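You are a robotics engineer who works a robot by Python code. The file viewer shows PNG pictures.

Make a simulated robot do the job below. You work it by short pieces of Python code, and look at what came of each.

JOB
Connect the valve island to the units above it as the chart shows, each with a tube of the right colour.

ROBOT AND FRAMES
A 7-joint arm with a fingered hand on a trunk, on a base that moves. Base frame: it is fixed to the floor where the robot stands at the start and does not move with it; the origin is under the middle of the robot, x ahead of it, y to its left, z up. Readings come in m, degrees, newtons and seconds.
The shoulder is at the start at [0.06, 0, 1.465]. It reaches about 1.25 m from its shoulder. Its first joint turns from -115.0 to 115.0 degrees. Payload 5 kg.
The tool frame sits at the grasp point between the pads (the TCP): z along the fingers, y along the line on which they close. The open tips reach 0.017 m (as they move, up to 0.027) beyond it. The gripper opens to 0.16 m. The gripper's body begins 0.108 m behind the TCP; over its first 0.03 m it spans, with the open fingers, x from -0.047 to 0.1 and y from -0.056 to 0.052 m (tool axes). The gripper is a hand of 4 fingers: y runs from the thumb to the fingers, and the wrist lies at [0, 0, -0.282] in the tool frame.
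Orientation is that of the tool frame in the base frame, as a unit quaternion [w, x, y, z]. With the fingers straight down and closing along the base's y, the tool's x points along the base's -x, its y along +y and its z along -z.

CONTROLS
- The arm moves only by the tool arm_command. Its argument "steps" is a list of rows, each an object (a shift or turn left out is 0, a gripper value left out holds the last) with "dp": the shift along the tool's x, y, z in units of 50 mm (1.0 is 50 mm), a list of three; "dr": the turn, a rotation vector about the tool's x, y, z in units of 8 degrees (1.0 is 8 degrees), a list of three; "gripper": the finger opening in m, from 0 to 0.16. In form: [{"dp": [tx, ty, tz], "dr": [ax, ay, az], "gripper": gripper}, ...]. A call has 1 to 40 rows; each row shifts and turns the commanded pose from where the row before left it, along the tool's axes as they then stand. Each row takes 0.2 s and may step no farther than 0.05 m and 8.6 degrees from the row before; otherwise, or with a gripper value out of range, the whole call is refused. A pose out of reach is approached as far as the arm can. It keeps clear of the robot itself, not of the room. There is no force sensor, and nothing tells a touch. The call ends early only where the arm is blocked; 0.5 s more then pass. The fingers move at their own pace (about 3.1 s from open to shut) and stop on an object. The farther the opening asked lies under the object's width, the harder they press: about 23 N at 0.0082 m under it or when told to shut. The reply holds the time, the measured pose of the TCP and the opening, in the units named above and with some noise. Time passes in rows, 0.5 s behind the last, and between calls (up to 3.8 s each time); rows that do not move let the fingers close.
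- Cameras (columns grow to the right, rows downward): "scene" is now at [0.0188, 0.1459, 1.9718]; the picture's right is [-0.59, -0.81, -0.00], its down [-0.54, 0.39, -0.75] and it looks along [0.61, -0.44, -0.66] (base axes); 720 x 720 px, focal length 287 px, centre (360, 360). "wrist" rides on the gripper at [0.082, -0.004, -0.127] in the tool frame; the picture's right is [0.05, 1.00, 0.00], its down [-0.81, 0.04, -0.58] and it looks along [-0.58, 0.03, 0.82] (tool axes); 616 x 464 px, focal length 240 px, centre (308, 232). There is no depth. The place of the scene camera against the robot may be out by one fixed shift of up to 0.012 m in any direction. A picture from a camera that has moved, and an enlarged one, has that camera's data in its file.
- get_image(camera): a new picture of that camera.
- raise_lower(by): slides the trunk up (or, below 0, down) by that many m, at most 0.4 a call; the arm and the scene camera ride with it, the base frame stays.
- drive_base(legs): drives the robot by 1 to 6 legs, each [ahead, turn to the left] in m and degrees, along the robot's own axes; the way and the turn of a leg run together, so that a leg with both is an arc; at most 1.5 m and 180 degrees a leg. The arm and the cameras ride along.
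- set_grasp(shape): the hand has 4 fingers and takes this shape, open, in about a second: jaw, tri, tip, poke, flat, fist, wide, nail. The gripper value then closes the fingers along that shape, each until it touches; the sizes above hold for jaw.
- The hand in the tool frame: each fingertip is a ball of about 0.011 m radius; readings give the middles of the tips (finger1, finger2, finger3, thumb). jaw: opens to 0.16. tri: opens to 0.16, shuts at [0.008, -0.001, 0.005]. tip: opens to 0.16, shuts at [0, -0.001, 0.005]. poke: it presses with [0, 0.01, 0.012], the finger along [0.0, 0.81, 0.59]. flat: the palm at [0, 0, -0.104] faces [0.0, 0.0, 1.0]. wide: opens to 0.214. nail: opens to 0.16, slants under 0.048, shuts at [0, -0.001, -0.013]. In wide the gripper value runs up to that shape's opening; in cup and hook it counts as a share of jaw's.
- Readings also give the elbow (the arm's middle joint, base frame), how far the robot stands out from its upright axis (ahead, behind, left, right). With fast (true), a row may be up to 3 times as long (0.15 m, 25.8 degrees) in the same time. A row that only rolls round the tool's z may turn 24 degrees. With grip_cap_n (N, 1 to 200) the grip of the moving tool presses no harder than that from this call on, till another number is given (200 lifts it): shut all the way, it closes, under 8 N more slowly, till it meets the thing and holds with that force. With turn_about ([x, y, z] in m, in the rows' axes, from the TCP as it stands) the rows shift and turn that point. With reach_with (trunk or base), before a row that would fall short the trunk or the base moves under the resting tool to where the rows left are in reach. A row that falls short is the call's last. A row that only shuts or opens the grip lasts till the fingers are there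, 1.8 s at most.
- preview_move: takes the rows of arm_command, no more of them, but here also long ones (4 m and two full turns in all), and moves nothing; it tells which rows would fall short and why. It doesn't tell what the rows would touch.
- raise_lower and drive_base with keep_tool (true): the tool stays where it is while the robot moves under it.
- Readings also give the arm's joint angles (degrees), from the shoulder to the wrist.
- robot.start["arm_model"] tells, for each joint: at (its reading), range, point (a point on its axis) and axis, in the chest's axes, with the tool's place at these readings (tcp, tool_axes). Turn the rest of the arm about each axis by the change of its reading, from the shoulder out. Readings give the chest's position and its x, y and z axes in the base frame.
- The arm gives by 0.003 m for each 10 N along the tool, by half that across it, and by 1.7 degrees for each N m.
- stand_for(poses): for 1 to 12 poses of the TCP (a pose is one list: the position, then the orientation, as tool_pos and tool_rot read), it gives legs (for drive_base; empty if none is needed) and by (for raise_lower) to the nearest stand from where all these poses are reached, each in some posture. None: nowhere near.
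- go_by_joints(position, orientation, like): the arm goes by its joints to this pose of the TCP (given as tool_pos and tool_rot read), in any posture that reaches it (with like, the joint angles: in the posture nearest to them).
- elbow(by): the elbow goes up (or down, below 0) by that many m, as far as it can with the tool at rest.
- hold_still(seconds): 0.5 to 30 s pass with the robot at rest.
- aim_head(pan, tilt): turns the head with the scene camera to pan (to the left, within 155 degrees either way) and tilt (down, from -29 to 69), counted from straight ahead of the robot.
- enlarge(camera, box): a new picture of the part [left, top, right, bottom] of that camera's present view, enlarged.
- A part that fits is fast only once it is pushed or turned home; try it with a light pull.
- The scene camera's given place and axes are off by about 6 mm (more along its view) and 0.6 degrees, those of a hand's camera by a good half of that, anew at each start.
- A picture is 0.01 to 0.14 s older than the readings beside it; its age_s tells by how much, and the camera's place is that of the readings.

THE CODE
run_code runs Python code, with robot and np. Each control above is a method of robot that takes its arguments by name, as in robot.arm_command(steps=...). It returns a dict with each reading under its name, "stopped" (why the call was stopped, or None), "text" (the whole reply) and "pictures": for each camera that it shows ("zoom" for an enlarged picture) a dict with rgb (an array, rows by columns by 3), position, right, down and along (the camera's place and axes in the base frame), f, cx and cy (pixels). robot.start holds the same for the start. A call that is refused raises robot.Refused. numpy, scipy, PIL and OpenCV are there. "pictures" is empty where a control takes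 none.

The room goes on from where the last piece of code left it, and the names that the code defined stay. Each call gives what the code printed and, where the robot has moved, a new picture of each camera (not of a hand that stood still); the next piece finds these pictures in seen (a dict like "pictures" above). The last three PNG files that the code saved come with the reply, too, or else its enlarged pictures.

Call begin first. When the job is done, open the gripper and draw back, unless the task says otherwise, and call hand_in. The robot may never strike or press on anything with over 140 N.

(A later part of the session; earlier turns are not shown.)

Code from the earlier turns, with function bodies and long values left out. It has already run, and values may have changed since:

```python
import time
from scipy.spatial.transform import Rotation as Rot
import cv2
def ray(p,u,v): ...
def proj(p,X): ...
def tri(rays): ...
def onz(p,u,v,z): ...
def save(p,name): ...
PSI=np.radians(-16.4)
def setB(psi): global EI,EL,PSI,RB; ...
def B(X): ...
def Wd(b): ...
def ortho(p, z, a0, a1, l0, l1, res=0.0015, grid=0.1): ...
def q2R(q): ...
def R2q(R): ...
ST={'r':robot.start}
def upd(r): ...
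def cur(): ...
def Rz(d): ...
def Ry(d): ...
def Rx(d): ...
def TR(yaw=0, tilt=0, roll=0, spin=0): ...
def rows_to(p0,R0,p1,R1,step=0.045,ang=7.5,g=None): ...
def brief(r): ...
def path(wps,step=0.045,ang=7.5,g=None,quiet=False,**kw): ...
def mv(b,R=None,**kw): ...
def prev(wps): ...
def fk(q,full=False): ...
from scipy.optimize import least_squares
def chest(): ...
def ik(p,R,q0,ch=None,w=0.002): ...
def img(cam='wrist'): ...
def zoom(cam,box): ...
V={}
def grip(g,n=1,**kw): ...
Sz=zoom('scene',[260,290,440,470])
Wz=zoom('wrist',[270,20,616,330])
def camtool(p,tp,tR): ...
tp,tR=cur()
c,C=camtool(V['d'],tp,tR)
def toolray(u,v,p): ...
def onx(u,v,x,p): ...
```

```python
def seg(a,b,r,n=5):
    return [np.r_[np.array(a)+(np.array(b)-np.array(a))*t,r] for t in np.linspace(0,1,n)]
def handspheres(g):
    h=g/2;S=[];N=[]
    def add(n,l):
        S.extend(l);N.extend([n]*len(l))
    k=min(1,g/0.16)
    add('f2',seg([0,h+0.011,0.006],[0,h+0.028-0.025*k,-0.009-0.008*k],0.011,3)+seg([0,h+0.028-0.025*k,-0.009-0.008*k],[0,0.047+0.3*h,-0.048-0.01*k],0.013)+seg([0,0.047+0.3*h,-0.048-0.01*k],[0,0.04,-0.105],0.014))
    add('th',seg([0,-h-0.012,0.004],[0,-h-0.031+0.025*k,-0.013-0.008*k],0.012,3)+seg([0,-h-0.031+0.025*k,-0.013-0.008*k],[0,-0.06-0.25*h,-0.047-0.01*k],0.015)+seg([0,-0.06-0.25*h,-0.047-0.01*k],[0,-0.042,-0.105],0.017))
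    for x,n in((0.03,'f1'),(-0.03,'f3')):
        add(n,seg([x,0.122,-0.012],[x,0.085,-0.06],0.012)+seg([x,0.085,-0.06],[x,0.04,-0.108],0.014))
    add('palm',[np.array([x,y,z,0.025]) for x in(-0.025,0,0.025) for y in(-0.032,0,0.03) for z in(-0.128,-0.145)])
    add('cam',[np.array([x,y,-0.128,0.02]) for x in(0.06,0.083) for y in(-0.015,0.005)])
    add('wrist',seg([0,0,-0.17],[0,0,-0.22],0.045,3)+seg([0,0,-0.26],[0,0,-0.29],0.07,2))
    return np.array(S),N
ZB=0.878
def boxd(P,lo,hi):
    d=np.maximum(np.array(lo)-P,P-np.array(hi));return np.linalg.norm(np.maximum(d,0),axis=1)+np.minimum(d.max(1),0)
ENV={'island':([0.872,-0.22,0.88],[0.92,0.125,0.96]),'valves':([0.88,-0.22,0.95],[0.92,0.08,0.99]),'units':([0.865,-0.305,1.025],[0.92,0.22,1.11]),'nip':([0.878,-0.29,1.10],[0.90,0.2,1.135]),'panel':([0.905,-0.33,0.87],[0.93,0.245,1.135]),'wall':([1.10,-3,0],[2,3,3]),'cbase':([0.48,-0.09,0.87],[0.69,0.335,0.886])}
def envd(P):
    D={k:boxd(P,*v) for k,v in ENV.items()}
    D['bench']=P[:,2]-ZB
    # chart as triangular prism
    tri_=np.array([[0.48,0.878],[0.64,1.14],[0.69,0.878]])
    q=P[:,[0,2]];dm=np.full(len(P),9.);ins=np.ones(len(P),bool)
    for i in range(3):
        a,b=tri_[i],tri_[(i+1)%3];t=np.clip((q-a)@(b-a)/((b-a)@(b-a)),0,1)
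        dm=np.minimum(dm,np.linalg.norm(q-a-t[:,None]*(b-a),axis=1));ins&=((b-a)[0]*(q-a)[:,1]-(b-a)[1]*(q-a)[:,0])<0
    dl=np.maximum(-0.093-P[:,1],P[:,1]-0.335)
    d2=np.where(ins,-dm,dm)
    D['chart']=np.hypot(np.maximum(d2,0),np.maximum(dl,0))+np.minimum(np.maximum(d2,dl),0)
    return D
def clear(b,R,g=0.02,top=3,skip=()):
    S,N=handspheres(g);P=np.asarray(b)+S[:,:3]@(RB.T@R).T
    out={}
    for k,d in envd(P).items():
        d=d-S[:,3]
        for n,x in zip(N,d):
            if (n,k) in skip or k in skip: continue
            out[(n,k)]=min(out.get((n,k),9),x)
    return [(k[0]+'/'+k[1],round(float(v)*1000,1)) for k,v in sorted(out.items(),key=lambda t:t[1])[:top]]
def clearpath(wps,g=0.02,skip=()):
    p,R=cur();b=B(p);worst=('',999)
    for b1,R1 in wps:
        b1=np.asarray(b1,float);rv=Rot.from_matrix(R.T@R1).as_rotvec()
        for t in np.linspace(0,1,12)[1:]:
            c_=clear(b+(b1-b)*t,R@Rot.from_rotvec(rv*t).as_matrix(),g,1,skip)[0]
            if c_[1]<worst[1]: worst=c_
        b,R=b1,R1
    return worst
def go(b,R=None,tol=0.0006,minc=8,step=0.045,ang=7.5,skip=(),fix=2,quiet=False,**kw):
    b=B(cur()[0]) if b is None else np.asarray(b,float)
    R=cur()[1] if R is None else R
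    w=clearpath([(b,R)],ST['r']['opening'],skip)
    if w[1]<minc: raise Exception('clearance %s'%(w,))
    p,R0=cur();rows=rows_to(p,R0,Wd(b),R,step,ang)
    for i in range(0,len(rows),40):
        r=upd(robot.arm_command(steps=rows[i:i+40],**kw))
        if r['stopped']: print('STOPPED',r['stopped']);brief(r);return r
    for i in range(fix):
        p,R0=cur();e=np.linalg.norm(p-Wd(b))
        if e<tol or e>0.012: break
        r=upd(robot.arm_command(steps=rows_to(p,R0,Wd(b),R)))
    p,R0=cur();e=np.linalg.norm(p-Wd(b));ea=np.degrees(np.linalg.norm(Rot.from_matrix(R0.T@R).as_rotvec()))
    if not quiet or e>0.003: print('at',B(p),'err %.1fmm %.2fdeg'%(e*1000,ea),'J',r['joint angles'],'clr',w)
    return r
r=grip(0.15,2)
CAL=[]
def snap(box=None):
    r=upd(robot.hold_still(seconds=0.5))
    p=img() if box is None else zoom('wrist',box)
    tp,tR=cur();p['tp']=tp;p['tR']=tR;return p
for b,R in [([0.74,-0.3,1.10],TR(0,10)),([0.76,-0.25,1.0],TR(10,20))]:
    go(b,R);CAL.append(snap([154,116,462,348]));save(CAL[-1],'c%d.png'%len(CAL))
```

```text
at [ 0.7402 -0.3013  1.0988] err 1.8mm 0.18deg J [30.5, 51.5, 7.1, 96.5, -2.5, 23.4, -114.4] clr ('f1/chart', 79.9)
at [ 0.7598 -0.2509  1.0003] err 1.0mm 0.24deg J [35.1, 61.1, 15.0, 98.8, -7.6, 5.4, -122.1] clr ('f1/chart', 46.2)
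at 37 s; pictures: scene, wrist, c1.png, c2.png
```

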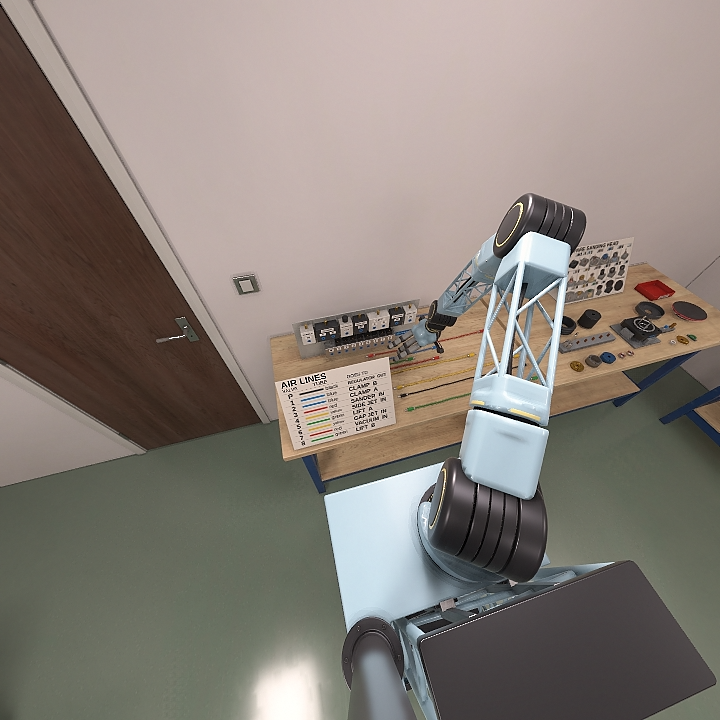

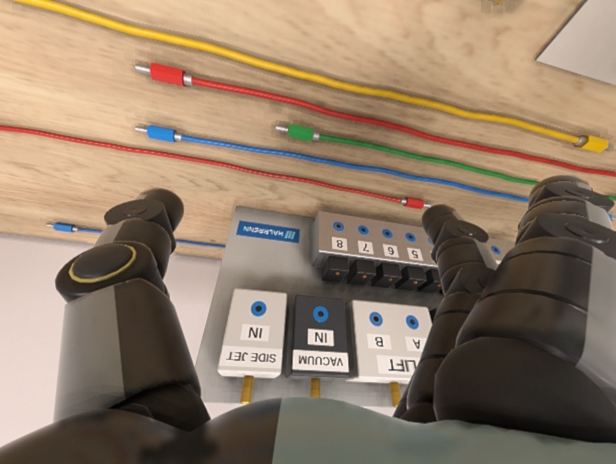

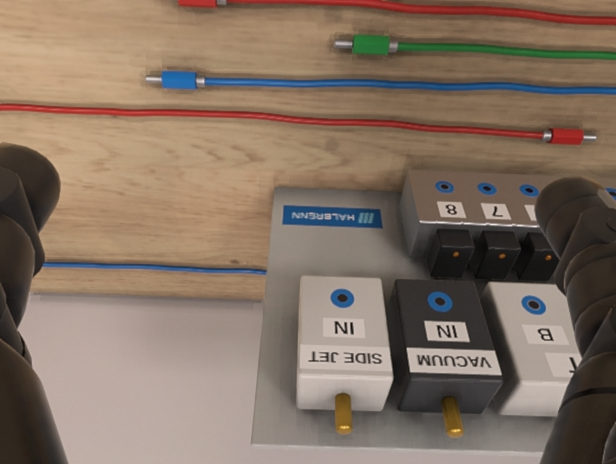

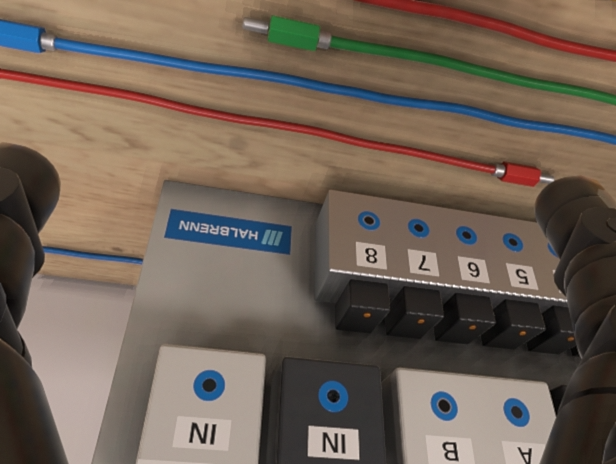

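```python
def rel(db,n=1,extra=0,**kw):
    p,R=cur();d=R.T@Wd(np.asarray(db,float))/0.05/n
    return upd(robot.arm_command(steps=[{'dp':[float(x) for x in d]}]*n+[{}]*extra,**kw))
r=upd(robot.hold_still(seconds=1));b0=B(cur()[0]);print(b0)
for d in ([0,0,0],[0,0,0],[0,0.001,0],[0,0.001,0],[0,0.001,0],[0,-0.001,0],[0,-0.001,0],[0,-0.001,0],[0,0,0.001],[0,0,0.001],[0,0,-0.001],[0,0,-0.001],[0.001,0,0],[0.001,0,0],[-0.001,0,0],[-0.001,0,0],[0,0,0.02],[0,0,-0.02]):
    r=rel(d);a=B(cur()[0])-b0;r=upd(robot.hold_still(seconds=0.7));print(np.array(d)*1000,np.round(a*1000,1),np.round((B(cur()[0])-b0)*1000,1),r['clock'])
```

```text
[ 0.7597 -0.2508  1.0001]
[0 0 0] [0.  0.  0.1] [0.  0.  0.1] 39.4
[0 0 0] [0. 0. 0.] [0. 0. 0.] 40.4
[0. 1. 0.] [ 1.5  1.5 -0.4] [ 1.4  1.5 -0.4] 41.7
[0. 1. 0.] [1.5 2.2 0.8] [1.4 2.2 0.7] 42.7
[0. 1. 0.] [1.1 4.  0.1] [1.2 3.7 0. ] 43.9
[ 0. -1.  0.] [ 0.6  3.8 -0.9] [ 0.7  4.  -0.8] 45.0
[ 0. -1.  0.] [ 1.   2.8 -0.8] [ 1.   2.8 -0.8] 46.2
[ 0. -1.  0.] [ 0.7  0.7 -0.1] [ 0.7  0.7 -0.1] 47.5
[0. 0. 1.] [1.7 1.3 1.2] [1.6 1.5 1.2] 48.9
[0. 0. 1.] [1.6 1.4 1.2] [1.6 1.4 1.2] 49.8
[ 0.  0. -1.] [1.6 0.8 1. ] [0.9 1.3 0.8] 51.2
[ 0.  0. -1.] [ 1.   1.  -1.1] [ 1.   1.  -0.9] 52.3
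[1. 0. 0.] [ 1.   1.  -0.9] [ 1.   1.  -0.9] 53.3
[1. 0. 0.] [ 2.4  0.2 -0.9] [ 2.5  0.3 -0.9] 54.4
[-1.  0.  0.] [ 2.9  1.4 -1.3] [ 2.8  1.4 -1.3] 55.6
[-1.  0.  0.] [ 2.9  1.4 -1.3] [ 2.8  1.4 -1.3] 56.6
[ 0.  0. 20.] [ 1.8  1.2 20.7] [ 1.6  1.2 20.8] 58.1
[  0.   0. -20.] [ 0.7  1.1 -0.6] [ 1.2  0.8 -0.7] 59.5
at 59 s; pictures: scene, wrist
```

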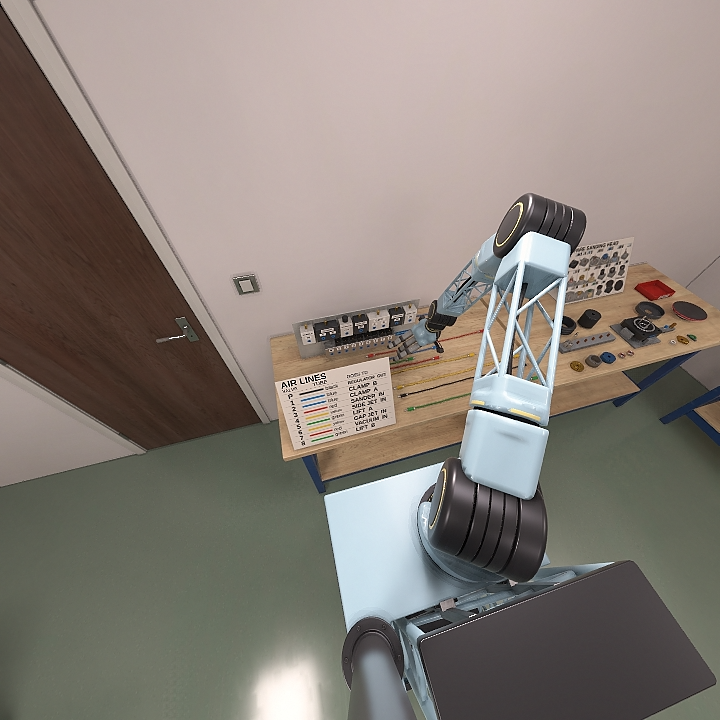

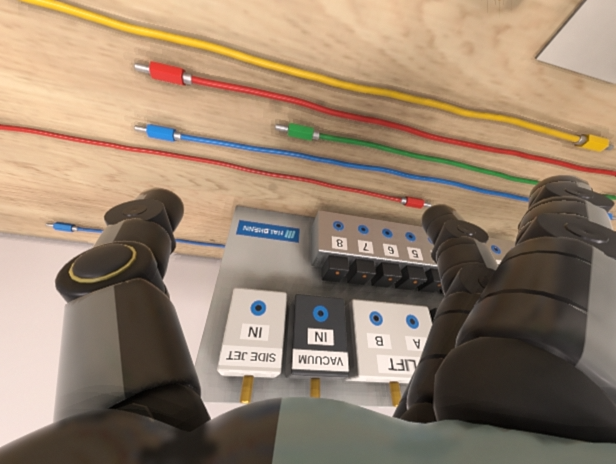

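```python
def ona(p,u,v,a):
    o,d=ray(p,u,v);o=B(o);d=B(d);return o+d*(a-o[0])/d[0]
PORT={}
for k,uv in zip(['P','1','2','3','4','5','6','7','8'],[(288,257),(318,250),(347,244),(376,237),(405,231),(433,225),(462,219),(490,213),(518,207)]): PORT[k]=ona(Sz,*uv,0.8673)
for k,uv in zip(['SAN','CA','CB','REG','GAP','LA','LB','VAC','SIDE'],[(197,205),(254,193),(292,185),(348,174),(404,162),(457,151),(494,144),(547,132),(599,122)]): PORT[k]=ona(Sz,*uv,0.858)
for k in PORT: print(k,PORT[k])
def zat(cam,X,k=6,base=None):
    base=base or img(cam);u=proj(base,X);H,W=base['rgb'].shape[:2]
    w,h=W/k/2,H/k/2
    u=np.clip(u,[w,h],[W-w,H-h])
    return zoom(cam,[u[0]-w,u[1]-h,u[0]+w,u[1]+h])
base=img()
z1=zat('wrist',Wd(PORT['8']),6,base);z2=zat('wrist',Wd(PORT['VAC']),6,base);z3=zat('wrist',Wd([0.762,-0.37,0.885]),6,base)
print(z1['f'],z1['cx'],z1['cy'])
```

```text
P [0.8673 0.0871 0.9232]
1 [0.8673 0.0515 0.9247]
2 [0.8673 0.0169 0.9247]
3 [ 0.8673 -0.0181  0.9266]
4 [ 0.8673 -0.0532  0.9266]
5 [ 0.8673 -0.0875  0.927 ]
6 [ 0.8673 -0.1232  0.9271]
7 [ 0.8673 -0.158   0.9275]
8 [ 0.8673 -0.193   0.9279]
SAN [0.858  0.1768 1.0499]
CA [0.858  0.1158 1.0511]
CB [0.858  0.0746 1.0519]
REG [0.858  0.0132 1.0519]
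GAP [ 0.858  -0.0491  1.0535]
LA [ 0.858  -0.109   1.0545]
LB [ 0.858  -0.1514  1.0541]
VAC [ 0.858  -0.2126  1.0566]
SIDE [ 0.858  -0.2738  1.0563]
1442.2 149.4 216.7
at 59 s; pictures: 087_zoom.png, 088_zoom.png, 089_zoom.png
```

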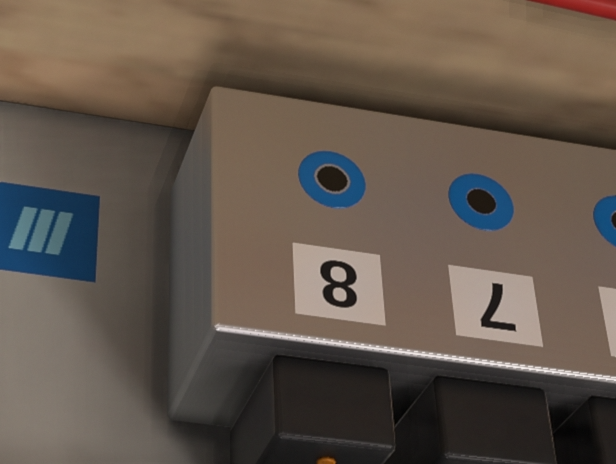

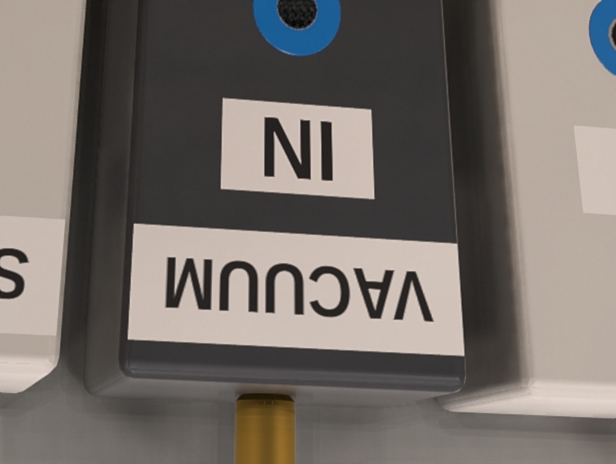

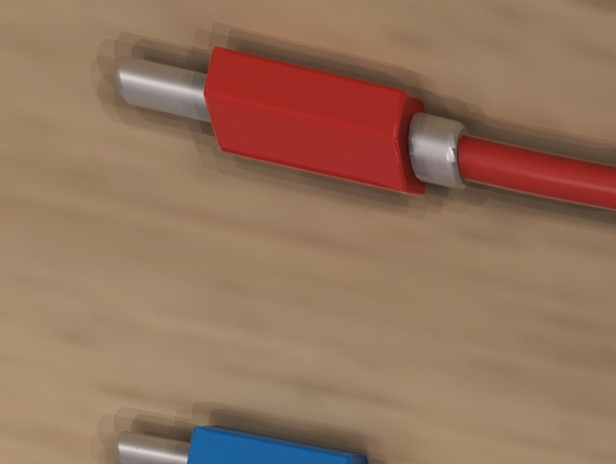

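```python
def rings(p,minA=150):
    im=np.asarray(p['rgb']).astype(np.float32)
    s=(im[...,2]-im[...,0])/(im.sum(2)+30)
    m=(cv2.GaussianBlur(s,(0,0),0.8)>0.13).astype(np.uint8)
    cs,h=cv2.findContours(m,cv2.RETR_CCOMP,cv2.CHAIN_APPROX_NONE);out=[]
    if h is None: return out
    H,W=m.shape
    for c,hh in zip(cs,h[0]):
        if hh[3]!=-1 or hh[2]==-1 or cv2.contourArea(c)<minA: continue
        x,y,w,h_=cv2.boundingRect(c)
        if x<2 or y<2 or x+w>W-2 or y+h_>H-2: continue
        e=cv2.fitEllipse(c);A=np.pi*e[1][0]*e[1][1]/4
        pts=c[:,0,:]-np.array(e[0]);an=np.radians(e[2]);Rm=np.array([[np.cos(an),np.sin(an)],[-np.sin(an),np.cos(an)]])
        rr=np.linalg.norm((pts@Rm.T)/(np.array(e[1])/2),axis=1)
        if np.std(rr)*np.mean(e[1])/2>0.8: continue
        out.append((e[0][0]+0.5,e[0][1]+0.5,e[1][0]+1,e[1][1]+1))
    return out
PORT['SAN']=PORT['SAN']
t0=time.time()
for z in (z1,):
    for g in rings(z): print(g, ona(z,g[0],g[1],0.875), g[3]/z['f']*np.linalg.norm(Wd(PORT['8'])-z['position']))
OBS=[]  # (view id, normalized xy, size, pic pose)
VIEWS=[]
def survey(boxes=None):
    upd(robot.hold_still(seconds=0.6))
    tp,tR=cur();found=[];vid=len(VIEWS)
    for bx in boxes or [(x,y,x+205,y+154) for x in (120,220,310) for y in (20,130,250)]:
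        z=zoom('wrist',bx)
        for g in rings(z,80):
            xy=np.array([(g[0]-z['cx'])/z['f'],(g[1]-z['cy'])/z['f']])
            if all(np.linalg.norm(xy-f[0])>0.01 for f in found): found.append((xy,g[3]/z['f']))
    VIEWS.append(dict(pos=np.array(z['position']),C=np.array([z['right'],z['down'],z['along']]).T,tp=tp,tR=tR,found=found,q=ST['r']['joint angles']))
    return len(found)
print(survey(),time.time()-t0)
for b,R in [([0.80,-0.2,0.96],TR(0,20,25)),([0.78,-0.28,1.06],TR(-15,25,0)),([0.78,-0.3,1.0],TR(30,20,-20)),([0.76,-0.2,1.08],TR(0,10,20))]:
    try:
        go(b,R,fix=0);print(survey())
    except Exception as e: print(b,e)
z=img()
```

```text
(481.142578125, 202.17532348632812, 50.656982421875, 69.56271362304688) [ 0.875  -0.1502  0.9077] 0.013994212213916585
(332.0808410644531, 179.7122039794922, 52.98759078979492, 69.88493347167969) [ 0.875  -0.1842  0.9078] 0.014059034483009457
9 9.096621751785278
at [ 0.7999 -0.1992  0.9598] err 0.9mm 0.38deg J [48.3, 76.0, 33.3, 85.6, -0.8, 20.5, -124.2] clr ('f3/units', 28.9)
13
at [ 0.7801 -0.2811  1.0629] err 3.1mm 0.38deg J [26.9, 54.3, 5.6, 102.2, 5.6, -1.2, -105.3] clr ('f3/units', 20.1)
6
at [ 0.7808 -0.2993  0.9986] err 1.7mm 0.19deg J [27.5, 61.2, 4.0, 99.9, -18.7, -8.9, -131.1] clr ('f3/units', 27.7)
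9
at [ 0.7608 -0.2018  1.0804] err 2.0mm 0.43deg J [42.0, 59.1, 25.6, 92.4, 0.6, 31.8, -116.8] clr ('f1/chart', 52.2)
16
at 69 s; pictures: scene, wrist, 141_zoom.png, 142_zoom.png, 143_zoom.png
```

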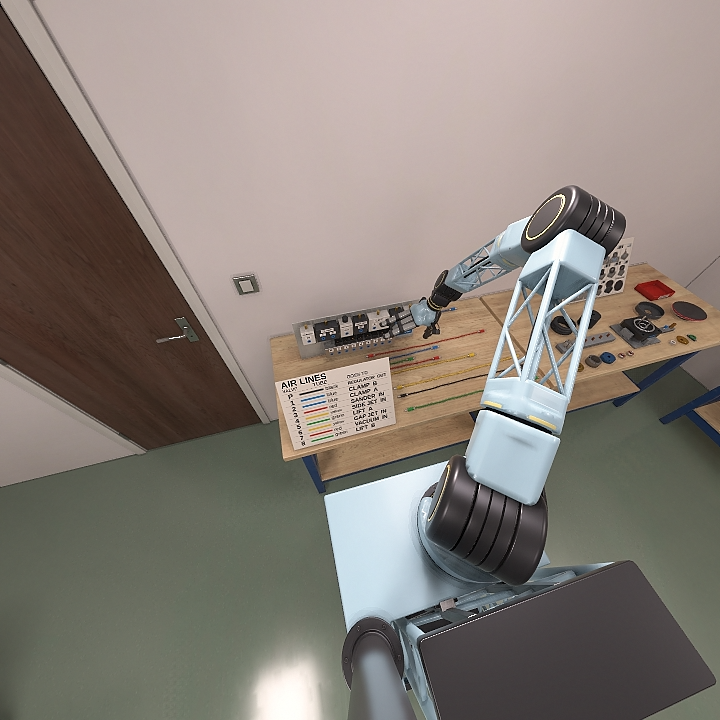

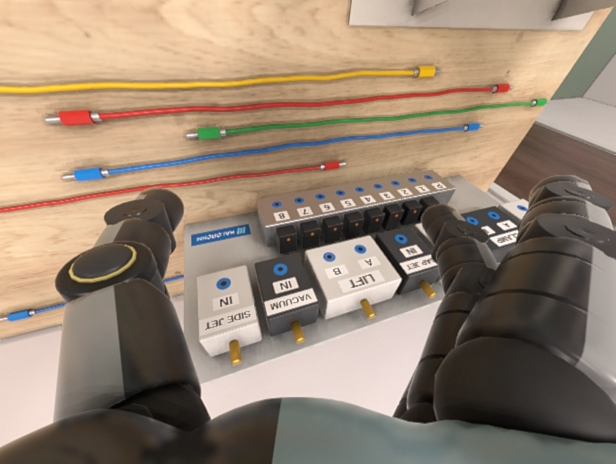

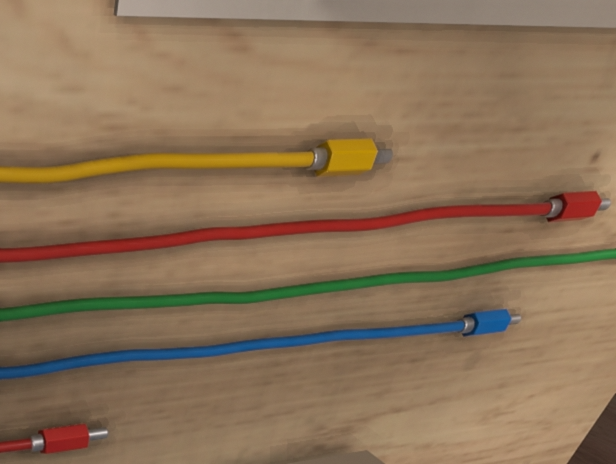

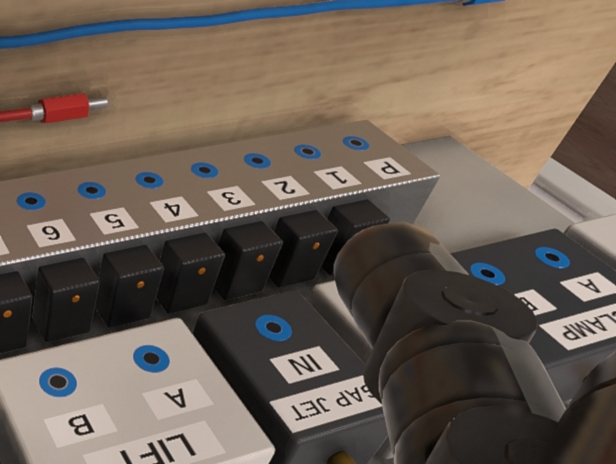

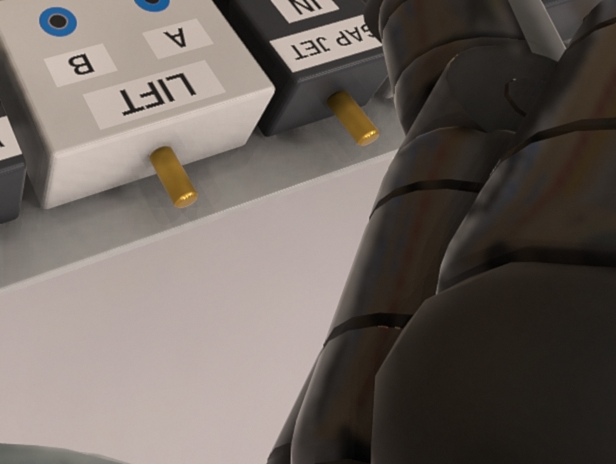

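```python
for b,R in [([0.79,-0.1,1.10],TR(0,5,0)),([0.80,0.08,1.08],TR(0,8,10)),([0.80,0.08,0.98],TR(-10,10,25)),([0.80,-0.03,0.97],TR(0,12,-15)),([0.79,-0.1,1.08],TR(-20,10,0))]:
    try:
        go(b,R,fix=0);print(survey())
    except Exception as e: print(b,e)
KEYS=list(PORT.keys())
def assoc(PORT,thr=0.02):
    O=[]
    for vi,v in enumerate(VIEWS):
        for xy,sz in v['found']:
            d=B(v['C']@np.r_[xy,1]);d/=np.linalg.norm(d);o=B(v['pos'])
            ds=[np.linalg.norm(np.cross(PORT[k]-o,d)) for k in KEYS];j=int(np.argmin(ds))
            if ds[j]<thr: O.append((vi,j,xy,sz))
    return O
P0={k:(v+[0.008,0.008,-0.016] if i<9 else v+[0.016,0.008,-0.025]) for i,(k,v) in enumerate(PORT.items())}
O=assoc(P0,0.016);print(len(O),sum(len(v['found']) for v in VIEWS))
def resid(x,O):
    dt=x[:3];dR=Rot.from_rotvec(x[3:6]).as_matrix();P=Wd(x[7:].reshape(-1,3));out=[]
    for vi,j,xy,sz in O:
        v=VIEWS[vi];pc=(v['C']@dR).T@(P[j]-v['pos']-v['C']@dt)
        out+=list((pc[:2]/pc[2]*(1+x[6])-xy)*pc[2]*1000)
    return np.r_[out,x[:3]*30,x[3:6]*20,x[6]*30]
x0=np.r_[np.zeros(7),np.array([P0[k] for k in KEYS]).ravel()]
s=least_squares(resid,x0,args=(O,),loss='soft_l1',f_scale=0.5);x=s.x
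print('dt mm',x[:3]*1000,'rot',np.degrees(x[3:6]),x[6],'rms',np.sqrt(np.mean(s.fun**2)))
for j,k in enumerate(KEYS): print(k,x[7:].reshape(-1,3)[j],sum(o[1]==j for o in O))
rr=s.fun[:-7].reshape(-1,2)
for vi in range(len(VIEWS)):
    m=[i for i,o in enumerate(O) if o[0]==vi];print(vi,rr[m].mean(0),rr[m].std(0))
z=img()
```

```text
at [ 0.7871 -0.1004  1.1011] err 3.2mm 0.43deg J [19.4, 52.8, 16.0, 94.8, -23.3, 30.5, -80.5] clr ('f3/units', 34.4)
14
at [0.8014 0.0802 1.0809] err 1.6mm 0.21deg J [12.5, 56.0, 21.5, 95.1, -19.1, 24.1, -73.7] clr ('f3/units', 25.6)
10
at [0.8016 0.079  0.9789] err 2.2mm 0.35deg J [24.1, 69.3, 29.8, 95.3, -16.5, 9.6, -76.5] clr ('f3/units', 8.0)
8
[0.8, -0.03, 0.97] clearance ('f3/units', 7.8)
[0.79, -0.1, 1.08] clearance ('f3/units', -4.5)
81 85
dt mm [3.783  2.2912 4.8651] rot [ 0.2039 -0.6762 -0.2462] -0.004401589125628649 rms 0.6600305791344203
P [0.8936 0.1095 0.8932] 5
1 [0.8931 0.0732 0.8939] 6
2 [0.8935 0.037  0.894 ] 5
3 [0.8934 0.0008 0.8944] 5
4 [ 0.8943 -0.0355  0.894 ] 5
5 [ 0.896  -0.0702  0.8927] 6
6 [ 0.896  -0.1066  0.8931] 6
7 [ 0.896  -0.143   0.8933] 6
8 [ 0.8958 -0.1793  0.8937] 6
SAN [0.9345 0.2328 0.9736] 1
CA [0.8934 0.138  1.0142] 3
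CB [0.8931 0.0937 1.0145] 3
REG [0.8934 0.0307 1.0154] 3
GAP [ 0.8952 -0.0335  1.0146] 2
LA [ 0.8961 -0.0965  1.014 ] 4
LB [ 0.8966 -0.1409  1.014 ] 5
VAC [ 0.8964 -0.2047  1.0147] 5
SIDE [ 0.896  -0.2701  1.015 ] 5
0 [-1.9705  0.2146] [0.5469 0.0988]
1 [0.3523 0.3781] [0.3836 0.3912]
2 [ 0.4368 -0.2994] [0.1177 0.1871]
3 [0.5566 0.0947] [0.6286 0.3161]
4 [-0.3217  0.0658] [0.2894 0.2685]
5 [-0.0008 -0.583 ] [0.4303 0.4558]
6 [-0.1138  0.4873] [0.181  0.2245]
7 [ 0.3338 -0.4401] [0.2657 0.1414]
at 75 s; pictures: scene, wrist, 176_zoom.png, 177_zoom.png, 178_zoom.png
```

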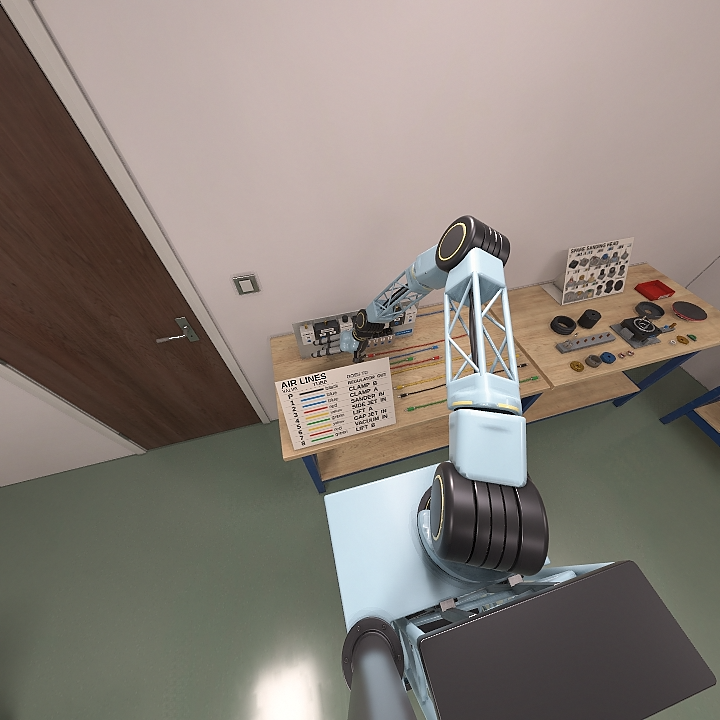

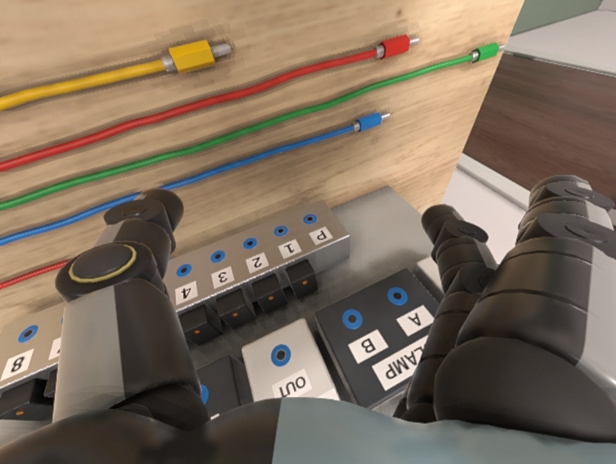

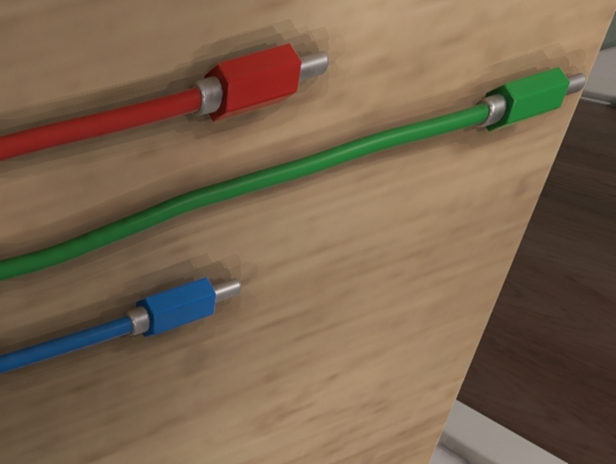

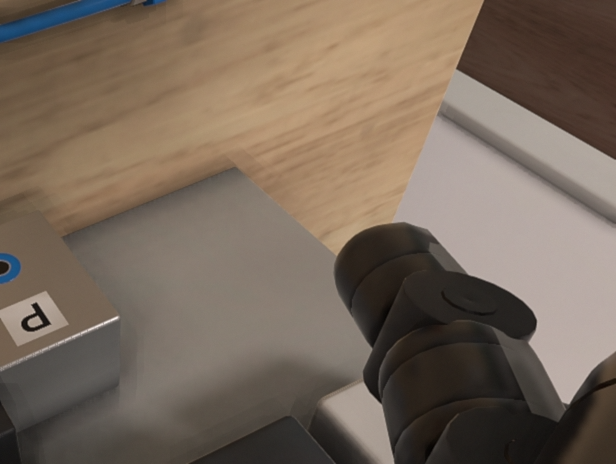

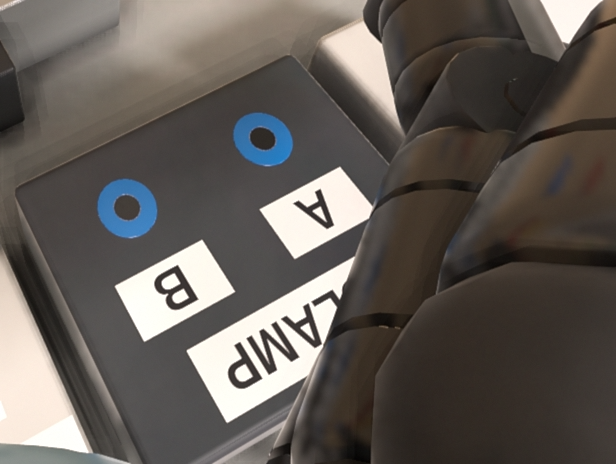

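```python
def panel_pts(y):
    # y: a0,l0,z0,yaw,pitch spacing,dz,da, 9 upper laterals
    a0,l0,z0,yaw,sp,dz,da=y[:7]
    L=np.r_[(4-np.arange(9))*sp,y[7:16]];Z=np.r_[np.zeros(9),np.full(9,dz)];A=np.r_[np.zeros(9),np.full(9,da)]
    return np.stack([A,L,Z],1)@Rz(np.degrees(yaw)).T+[a0,l0,z0]
def resid2(x,O,sp=0.0008,sr=0.002,sm=0.1):
    dt=x[:3];dR=Rot.from_rotvec(x[3:6]).as_matrix();P=Wd(panel_pts(x[7:23]));E=x[23:].reshape(-1,6);out=[]
    Cs=[Rot.from_rotvec(E[i,3:]).as_matrix()@v['C']@dR for i,v in enumerate(VIEWS)]
    for vi,j,xy,sz in O:
        v=VIEWS[vi];pc=Cs[vi].T@(P[j]-v['pos']-v['C']@dt-E[vi,:3])
        out+=list((pc[:2]/pc[2]*(1+x[6])-xy)*pc[2]*1000/sm)
    return np.r_[out,x[:3]/0.004,x[3:6]/0.007,x[6]/0.003,(E[:,:3]/sp).ravel(),(E[:,3:]/sr).ravel()]
P1={k:x[7:].reshape(-1,3)[j] for j,k in enumerate(KEYS)};P1['SAN']=np.array([0.893,0.2,1.014])
O=assoc({k:v-[0.004,0.0,-0.006] for k,v in P1.items()},0.016);print(len(O))
y0=np.r_[0.895,-0.035,0.894,0,0.036,0.12,0,[P1[k][1]+0.035 for k in KEYS[9:]]]
def fitcal(O,y0):
    s=least_squares(resid2,np.r_[np.zeros(7),y0,np.zeros(6*len(VIEWS))],args=(O,),loss='soft_l1',f_scale=2,x_scale=0.001);x=s.x
    n=2*len(O);print('dt mm',x[:3]*1000,'rot',np.degrees(x[3:6]),x[6],'rms mm',np.sqrt(np.mean(s.fun[:n]**2))*0.1)
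    print(x[7:23]);sd=np.sqrt(np.diag(np.linalg.pinv(s.jac.T@s.jac)));print('sd',sd[:14]*1000)
    E=x[23:].reshape(-1,6)
    for e in E: print(np.round(B(e[:3])*1000,1),np.round(np.degrees(B(e[3:])),2))
    return x
xc=fitcal(O,y0)
for v in VIEWS: 
    print(v['tR'].T@(v['pos']-v['tp']), np.degrees(Rot.from_matrix((v['tR'].T@v['C'])@C.T).as_rotvec()))
```

```text
85
dt mm [0.8436 0.155  4.014 ] rot [ 0.0684 -0.0598 -0.2275] -0.00019842057624293666 rms mm 0.04135652593315765
[ 0.8931 -0.0341  0.8932  0.0078  0.0361  0.1205 -0.0001  0.2356  0.1725  0.1284  0.0651 -0.0001 -0.0634 -0.1075 -0.1707 -0.236 ]
sd [1.0364 1.1601 1.7363 2.1343 1.552  1.3654 1.9181 1.5195 1.1295 1.5321 1.8717 0.0879 0.3152 0.2703]
[ 0.6 -1.3  0.4] [-0.01  0.03 -0.07]
[ 0.5  0.7 -0. ] [ 0.04 -0.08 -0.04]
[ 0.2  0.3 -0.4] [0.   0.01 0.02]
[-1.5  0.5  0.6] [ 0.05 -0.01  0.03]
[ 0.4 -0.6 -0.7] [-0.07  0.03 -0.02]
[-0.7 -0.6 -0.6] [-0.03 -0.01  0.03]
[ 0.1 -0.1  0.8] [ 0.04  0.02 -0.  ]
[ 0.3  0.7 -0.1] [-0.02  0.02  0.09]
[ 0.0838 -0.0028 -0.1274] [-0.062  -0.1907  0.15  ]
[ 0.0829 -0.0052 -0.1273] [ 0.0573 -0.061   0.3013]
[ 0.0819 -0.0061 -0.1276] [-0.0894 -0.1656  0.2683]
[ 0.0832 -0.0034 -0.1261] [ 0.0756 -0.0423  0.2497]
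[ 0.0835 -0.003  -0.1286] [-0.1199 -0.094   0.1641]
[ 0.0814 -0.0032 -0.1274] [ 0.0164 -0.0866  0.2578]
[ 0.0821 -0.0023 -0.1246] [ 0.1561 -0.1669  0.3558]
[ 0.0839 -0.0047 -0.1268] [ 0.0448 -0.1686  0.2814]
at 75 s; pictures: none, as the robot has not moved
```

```python
setB(PSI)  # unchanged
PP=panel_pts(xc[7:23]);PORT={k:PP[j] for j,k in enumerate(KEYS)}
DT=xc[:3];DR=Rot.from_rotvec(xc[3:6]).as_matrix()
def fixw(p):
    p=dict(p);Cm=np.array([p['right'],p['down'],p['along']]).T
    U,_,Vt=np.linalg.svd(Cm);Cm=U@Vt
    p['position']=np.array(p['position'])+Cm@DT;Cm=Cm@DR
    p['right'],p['down'],p['along']=Cm.T;return p
def pnp(pics,prior_p=0.002,prior_r=0.003,keys=None):
    p=fixw(pics[0]);C0=np.array([p['right'],p['down'],p['along']]).T;o0=p['position'];obs=[]
    for z in pics:
        for g in rings(z,80):
            xy=np.array([(g[0]-z['cx'])/z['f'],(g[1]-z['cy'])/z['f']]);d=B(C0@np.r_[xy,1]);d/=np.linalg.norm(d)
            ds={k:np.linalg.norm(np.cross(PORT[k]-B(o0),d)) for k in KEYS};k=min(ds,key=ds.get)
            if ds[k]<0.008: obs.append((k,xy))
    def f(e):
        Cm=Rot.from_rotvec(e[3:]).as_matrix()@C0;out=[]
        for k,xy in obs:
            pc=Cm.T@(Wd(PORT[k])-o0-e[:3]);out+=list((pc[:2]/pc[2]-xy)*pc[2]/0.00007)
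        return np.r_[out,e[:3]/prior_p,e[3:]/prior_r]
    s=least_squares(f,np.zeros(6),x_scale=0.001,loss='soft_l1',f_scale=2);e=s.x
    return o0+e[:3],Rot.from_rotvec(e[3:]).as_matrix()@C0,sorted(set(k for k,_ in obs)),e
def look(): return pnp([zoom('wrist',[170,185,410,365])])
o0,C0,ks,e=look();print(ks,e);b0=B(cur()[0]);cm=np.zeros(3)
for d in ([0,0,0],[0,0.001,0],[0,0.001,0],[0,-0.001,0],[0,-0.001,0],[0,0,0.001],[0,0,0.001],[0,0,-0.001],[0,0,-0.001],[0.001,0,0],[0.001,0,0],[-0.001,0,0],[-0.001,0,0],[0,0,0.02],[0,0,-0.02],[0,0.0005,0],[0,-0.0005,0]):
    r=rel(d,extra=2);cm+=d;o,Cm,ks,e=look()
    tcp=lambda o,Cm:o+Cm@np.array([0,-0.005,0.15])
    print('cmd',np.round(cm*1000,1),'read',np.round((B(cur()[0])-b0)*1000,1),'vis',np.round(B(tcp(o,Cm)-tcp(o0,C0))*1000,2),len(ks))
z=img()
```

```text
['1', '2', '3', '4', 'CA', 'CB', 'P'] [ 0.0006  0.0007 -0.     -0.0003  0.001   0.0012]
cmd [0. 0. 0.] read [-0.8  2.1  1.1] vis [0.46 0.85 0.8 ] 7
cmd [0. 1. 0.] read [-2.4  3.7  0.2] vis [-0.07  2.07  0.61] 7
cmd [0. 2. 0.] read [-2.5  3.8  0.3] vis [-0.16  2.09  0.64] 7
cmd [0. 1. 0.] read [-2.5  3.8  0.3] vis [-0.15  2.1   0.65] 7
cmd [0. 0. 0.] read [-1.2  1.2 -0.6] vis [-0.25  0.75  0.44] 7
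cmd [0. 0. 1.] read [-1.5  1.5 -0.2] vis [-0.11  0.77  1.27] 7
cmd [0. 0. 2.] read [-1.8  1.   2.1] vis [-0.03  0.73  2.08] 8
cmd [0. 0. 1.] read [-1.2  0.8  0.4] vis [0.15 0.79 0.92] 7
cmd [0. 0. 0.] read [-0.3  0.2 -1. ] vis [-0.01 -0.12 -0.3 ] 7
cmd [1. 0. 0.] read [-0.7 -0.2  0.8] vis [ 1.1  -0.44  0.66] 7
cmd [2. 0. 0.] read [0.8 1.4 0.9] vis [2.5  0.29 0.5 ] 7
cmd [1. 0. 0.] read [0.7 0.2 0.2] vis [1.65 0.56 0.32] 7
cmd [0. 0. 0.] read [-1.5 -1.4 -0.2] vis [-0.01 -0.34 -0.05] 7
cmd [ 0.  0. 20.] read [-1.2  1.2 20.1] vis [ 0.84 -0.09 20.36] 8
cmd [0. 0. 0.] read [-0.4  1.4 -0.9] vis [0.1  0.4  0.04] 7
cmd [0.  0.5 0. ] read [-0.6  1.6 -0.6] vis [0.12 0.6  0.3 ] 7
cmd [0. 0. 0.] read [-0.6  1.7 -0.6] vis [0.03 0.61 0.28] 7
at 88 s; pictures: scene, wrist, 211_zoom.png, 213_zoom.png, 215_zoom.png
```

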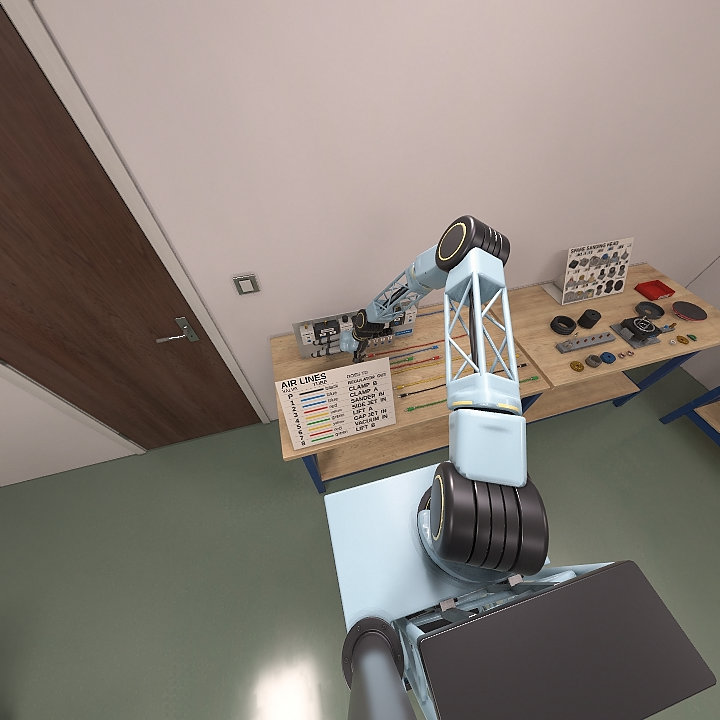

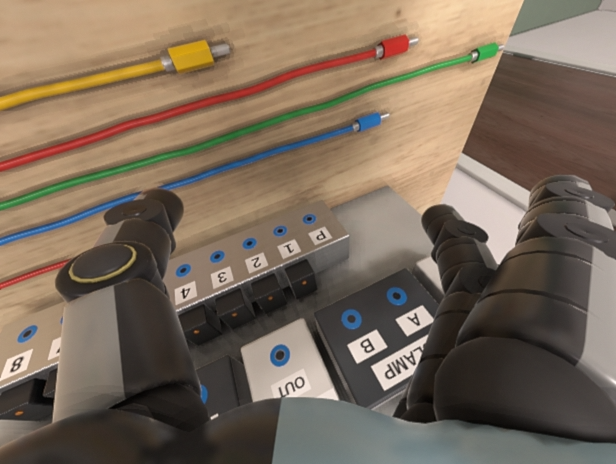

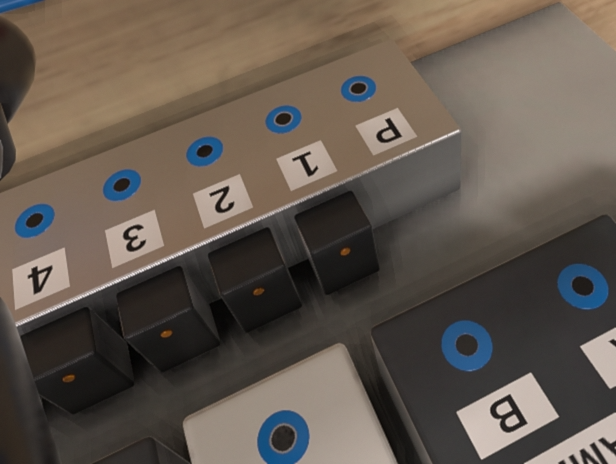

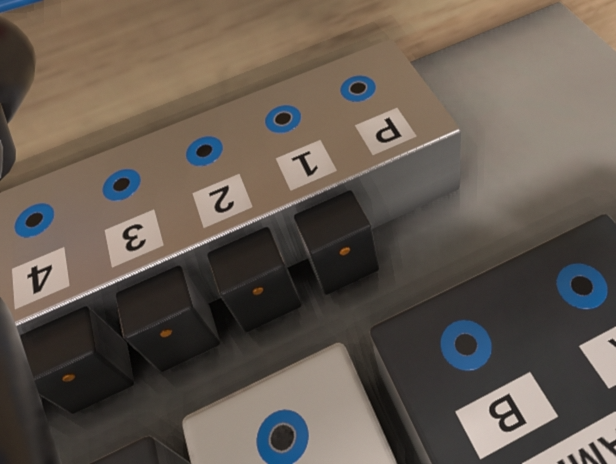

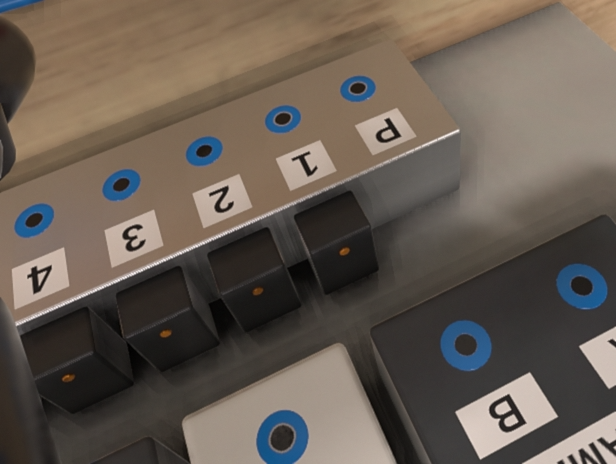

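```python
PW={k:Wd(v) for k,v in PORT.items()}
setB(PSI+xc[10]);PORT={k:B(v) for k,v in PW.items()}
for k in KEYS: print(k,PORT[k])
AF=PORT['4'][0]
CMD={'p':None,'R':None}
def resync():
    p,R=cur();CMD['p']=p.copy();CMD['R']=R.copy();CMD['n']=1
resync()
def send(rows,trust=True,**kw):
    r=upd(robot.arm_command(steps=rows,**kw))
    p,R=CMD['p'],CMD['R']
    for row in rows:
        p=p+R@np.array(row.get('dp',[0,0,0]))*0.05
        R=R@Rot.from_rotvec(np.radians(8*np.array(row.get('dr',[0,0,0]),float))).as_matrix()
    CMD['p'],CMD['R']=p,R
    if r['stopped']:
        print('STOPPED:',r['stopped']);resync()
    return r
def blend(w=0.3):
    # nudge the tracked pose toward the reading (free air only)
    p,R=cur();CMD['p']=CMD['p']+w*(p-CMD['p'])
    CMD['R']=CMD['R']@Rot.from_rotvec(0.6*Rot.from_matrix(CMD['R'].T@R).as_rotvec()).as_matrix()
def lag():
    p,R=cur();return np.round(B(p-CMD['p'])*1000,1),np.round(np.degrees(B(Rot.from_matrix(R@CMD['R'].T).as_rotvec())),2)
def go(b,R=None,minc=5,step=0.04,ang=7,skip=(),quiet=False,bl=0.3,g=None,extra=1,**kw):
    b=B(CMD['p']) if b is None else np.asarray(b,float)
    R=CMD['R'] if R is None else R
    w=clearpath([(b,R)],ST['r']['opening'] if g is None else g,skip)
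    if w[1]<minc: raise Exception('clearance %s'%(w,))
    rows=rows_to(CMD['p'],CMD['R'],Wd(b),R,step,ang,g)+[{}]*extra
    for i in range(0,len(rows),40):
        r=send(rows[i:i+40],**kw)
        if r['stopped']: brief(r);raise Exception('stopped')
    L=lag()
    if not quiet or np.linalg.norm(L[0])>4: print('at',B(CMD['p']),'lag',L[0],L[1],'J',r['joint angles'],'clr',w)
    if bl: blend(bl)
    return r
def rel(db,n=1,extra=1,g=None,**kw):
    d=CMD['R'].T@Wd(np.asarray(db,float))/0.05/n
    row={'dp':[float(x) for x in d]}
    if g is not None: row['gripper']=float(g)
    return send([row]*n+[{}]*extra,**kw)
def grip(g,n=1,**kw): return send([{'gripper':float(g)}]*n,**kw)
ZB=0.862
l0=PORT['4'][1]
ENV={'island':([AF,l0-0.172,0.86],[AF+0.05,l0+0.172,0.935]),'valves':([AF+0.008,l0-0.165,0.93],[AF+0.05,l0+0.13,0.965]),'units':([AF,l0-0.27,0.993],[AF+0.05,l0+0.27,1.085]),'nip':([AF+0.01,l0-0.25,1.08],[AF+0.035,l0+0.25,1.105]),'panel':([AF+0.042,l0-0.295,0.86],[AF+0.07,l0+0.295,1.105]),'wall':([1.10,-3,0],[2,3,3]),'cbase':([0.48,-0.09,0.86],[0.70,0.335,0.87])}
def wz(X,k=6):
    base=fixw(img());return fixw(zat('wrist',Wd(X),k,base))
def wimg(): return fixw(img())
A1=wz([0.745,0.06,0.868]);save(A1,'a1.png');F1=wimg()
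go([0.79,0.0,1.0],TR(0,5,-5))
A2=wz([0.745,0.06,0.868]);save(A2,'a2.png');F2=wimg()
```

```text
P [0.8929 0.1035 0.8932]
1 [0.8929 0.0674 0.8932]
2 [0.8929 0.0312 0.8932]
3 [ 0.8929 -0.0049  0.8932]
4 [ 0.8929 -0.0411  0.8932]
5 [ 0.8929 -0.0772  0.8932]
6 [ 0.8929 -0.1134  0.8932]
7 [ 0.8929 -0.1495  0.8932]
8 [ 0.8929 -0.1857  0.8932]
SAN [0.8928 0.1946 1.0137]
CA [0.8928 0.1314 1.0137]
CB [0.8928 0.0873 1.0137]
REG [0.8928 0.0241 1.0137]
GAP [ 0.8928 -0.0412  1.0137]
LA [ 0.8928 -0.1044  1.0137]
LB [ 0.8928 -0.1486  1.0137]
VAC [ 0.8928 -0.2118  1.0137]
SIDE [ 0.8928 -0.277   1.0137]
at [0.79 0.   1.  ] lag [ 0.6 -0.4  0. ] [ 0.18 -0.21 -0.26] J [1.2, 61.0, 5.0, 92.3, -23.7, 23.3, -67.9] clr ('cam/chart', 16.4)
at 89 s; pictures: scene, wrist, a1.png, a2.png
```

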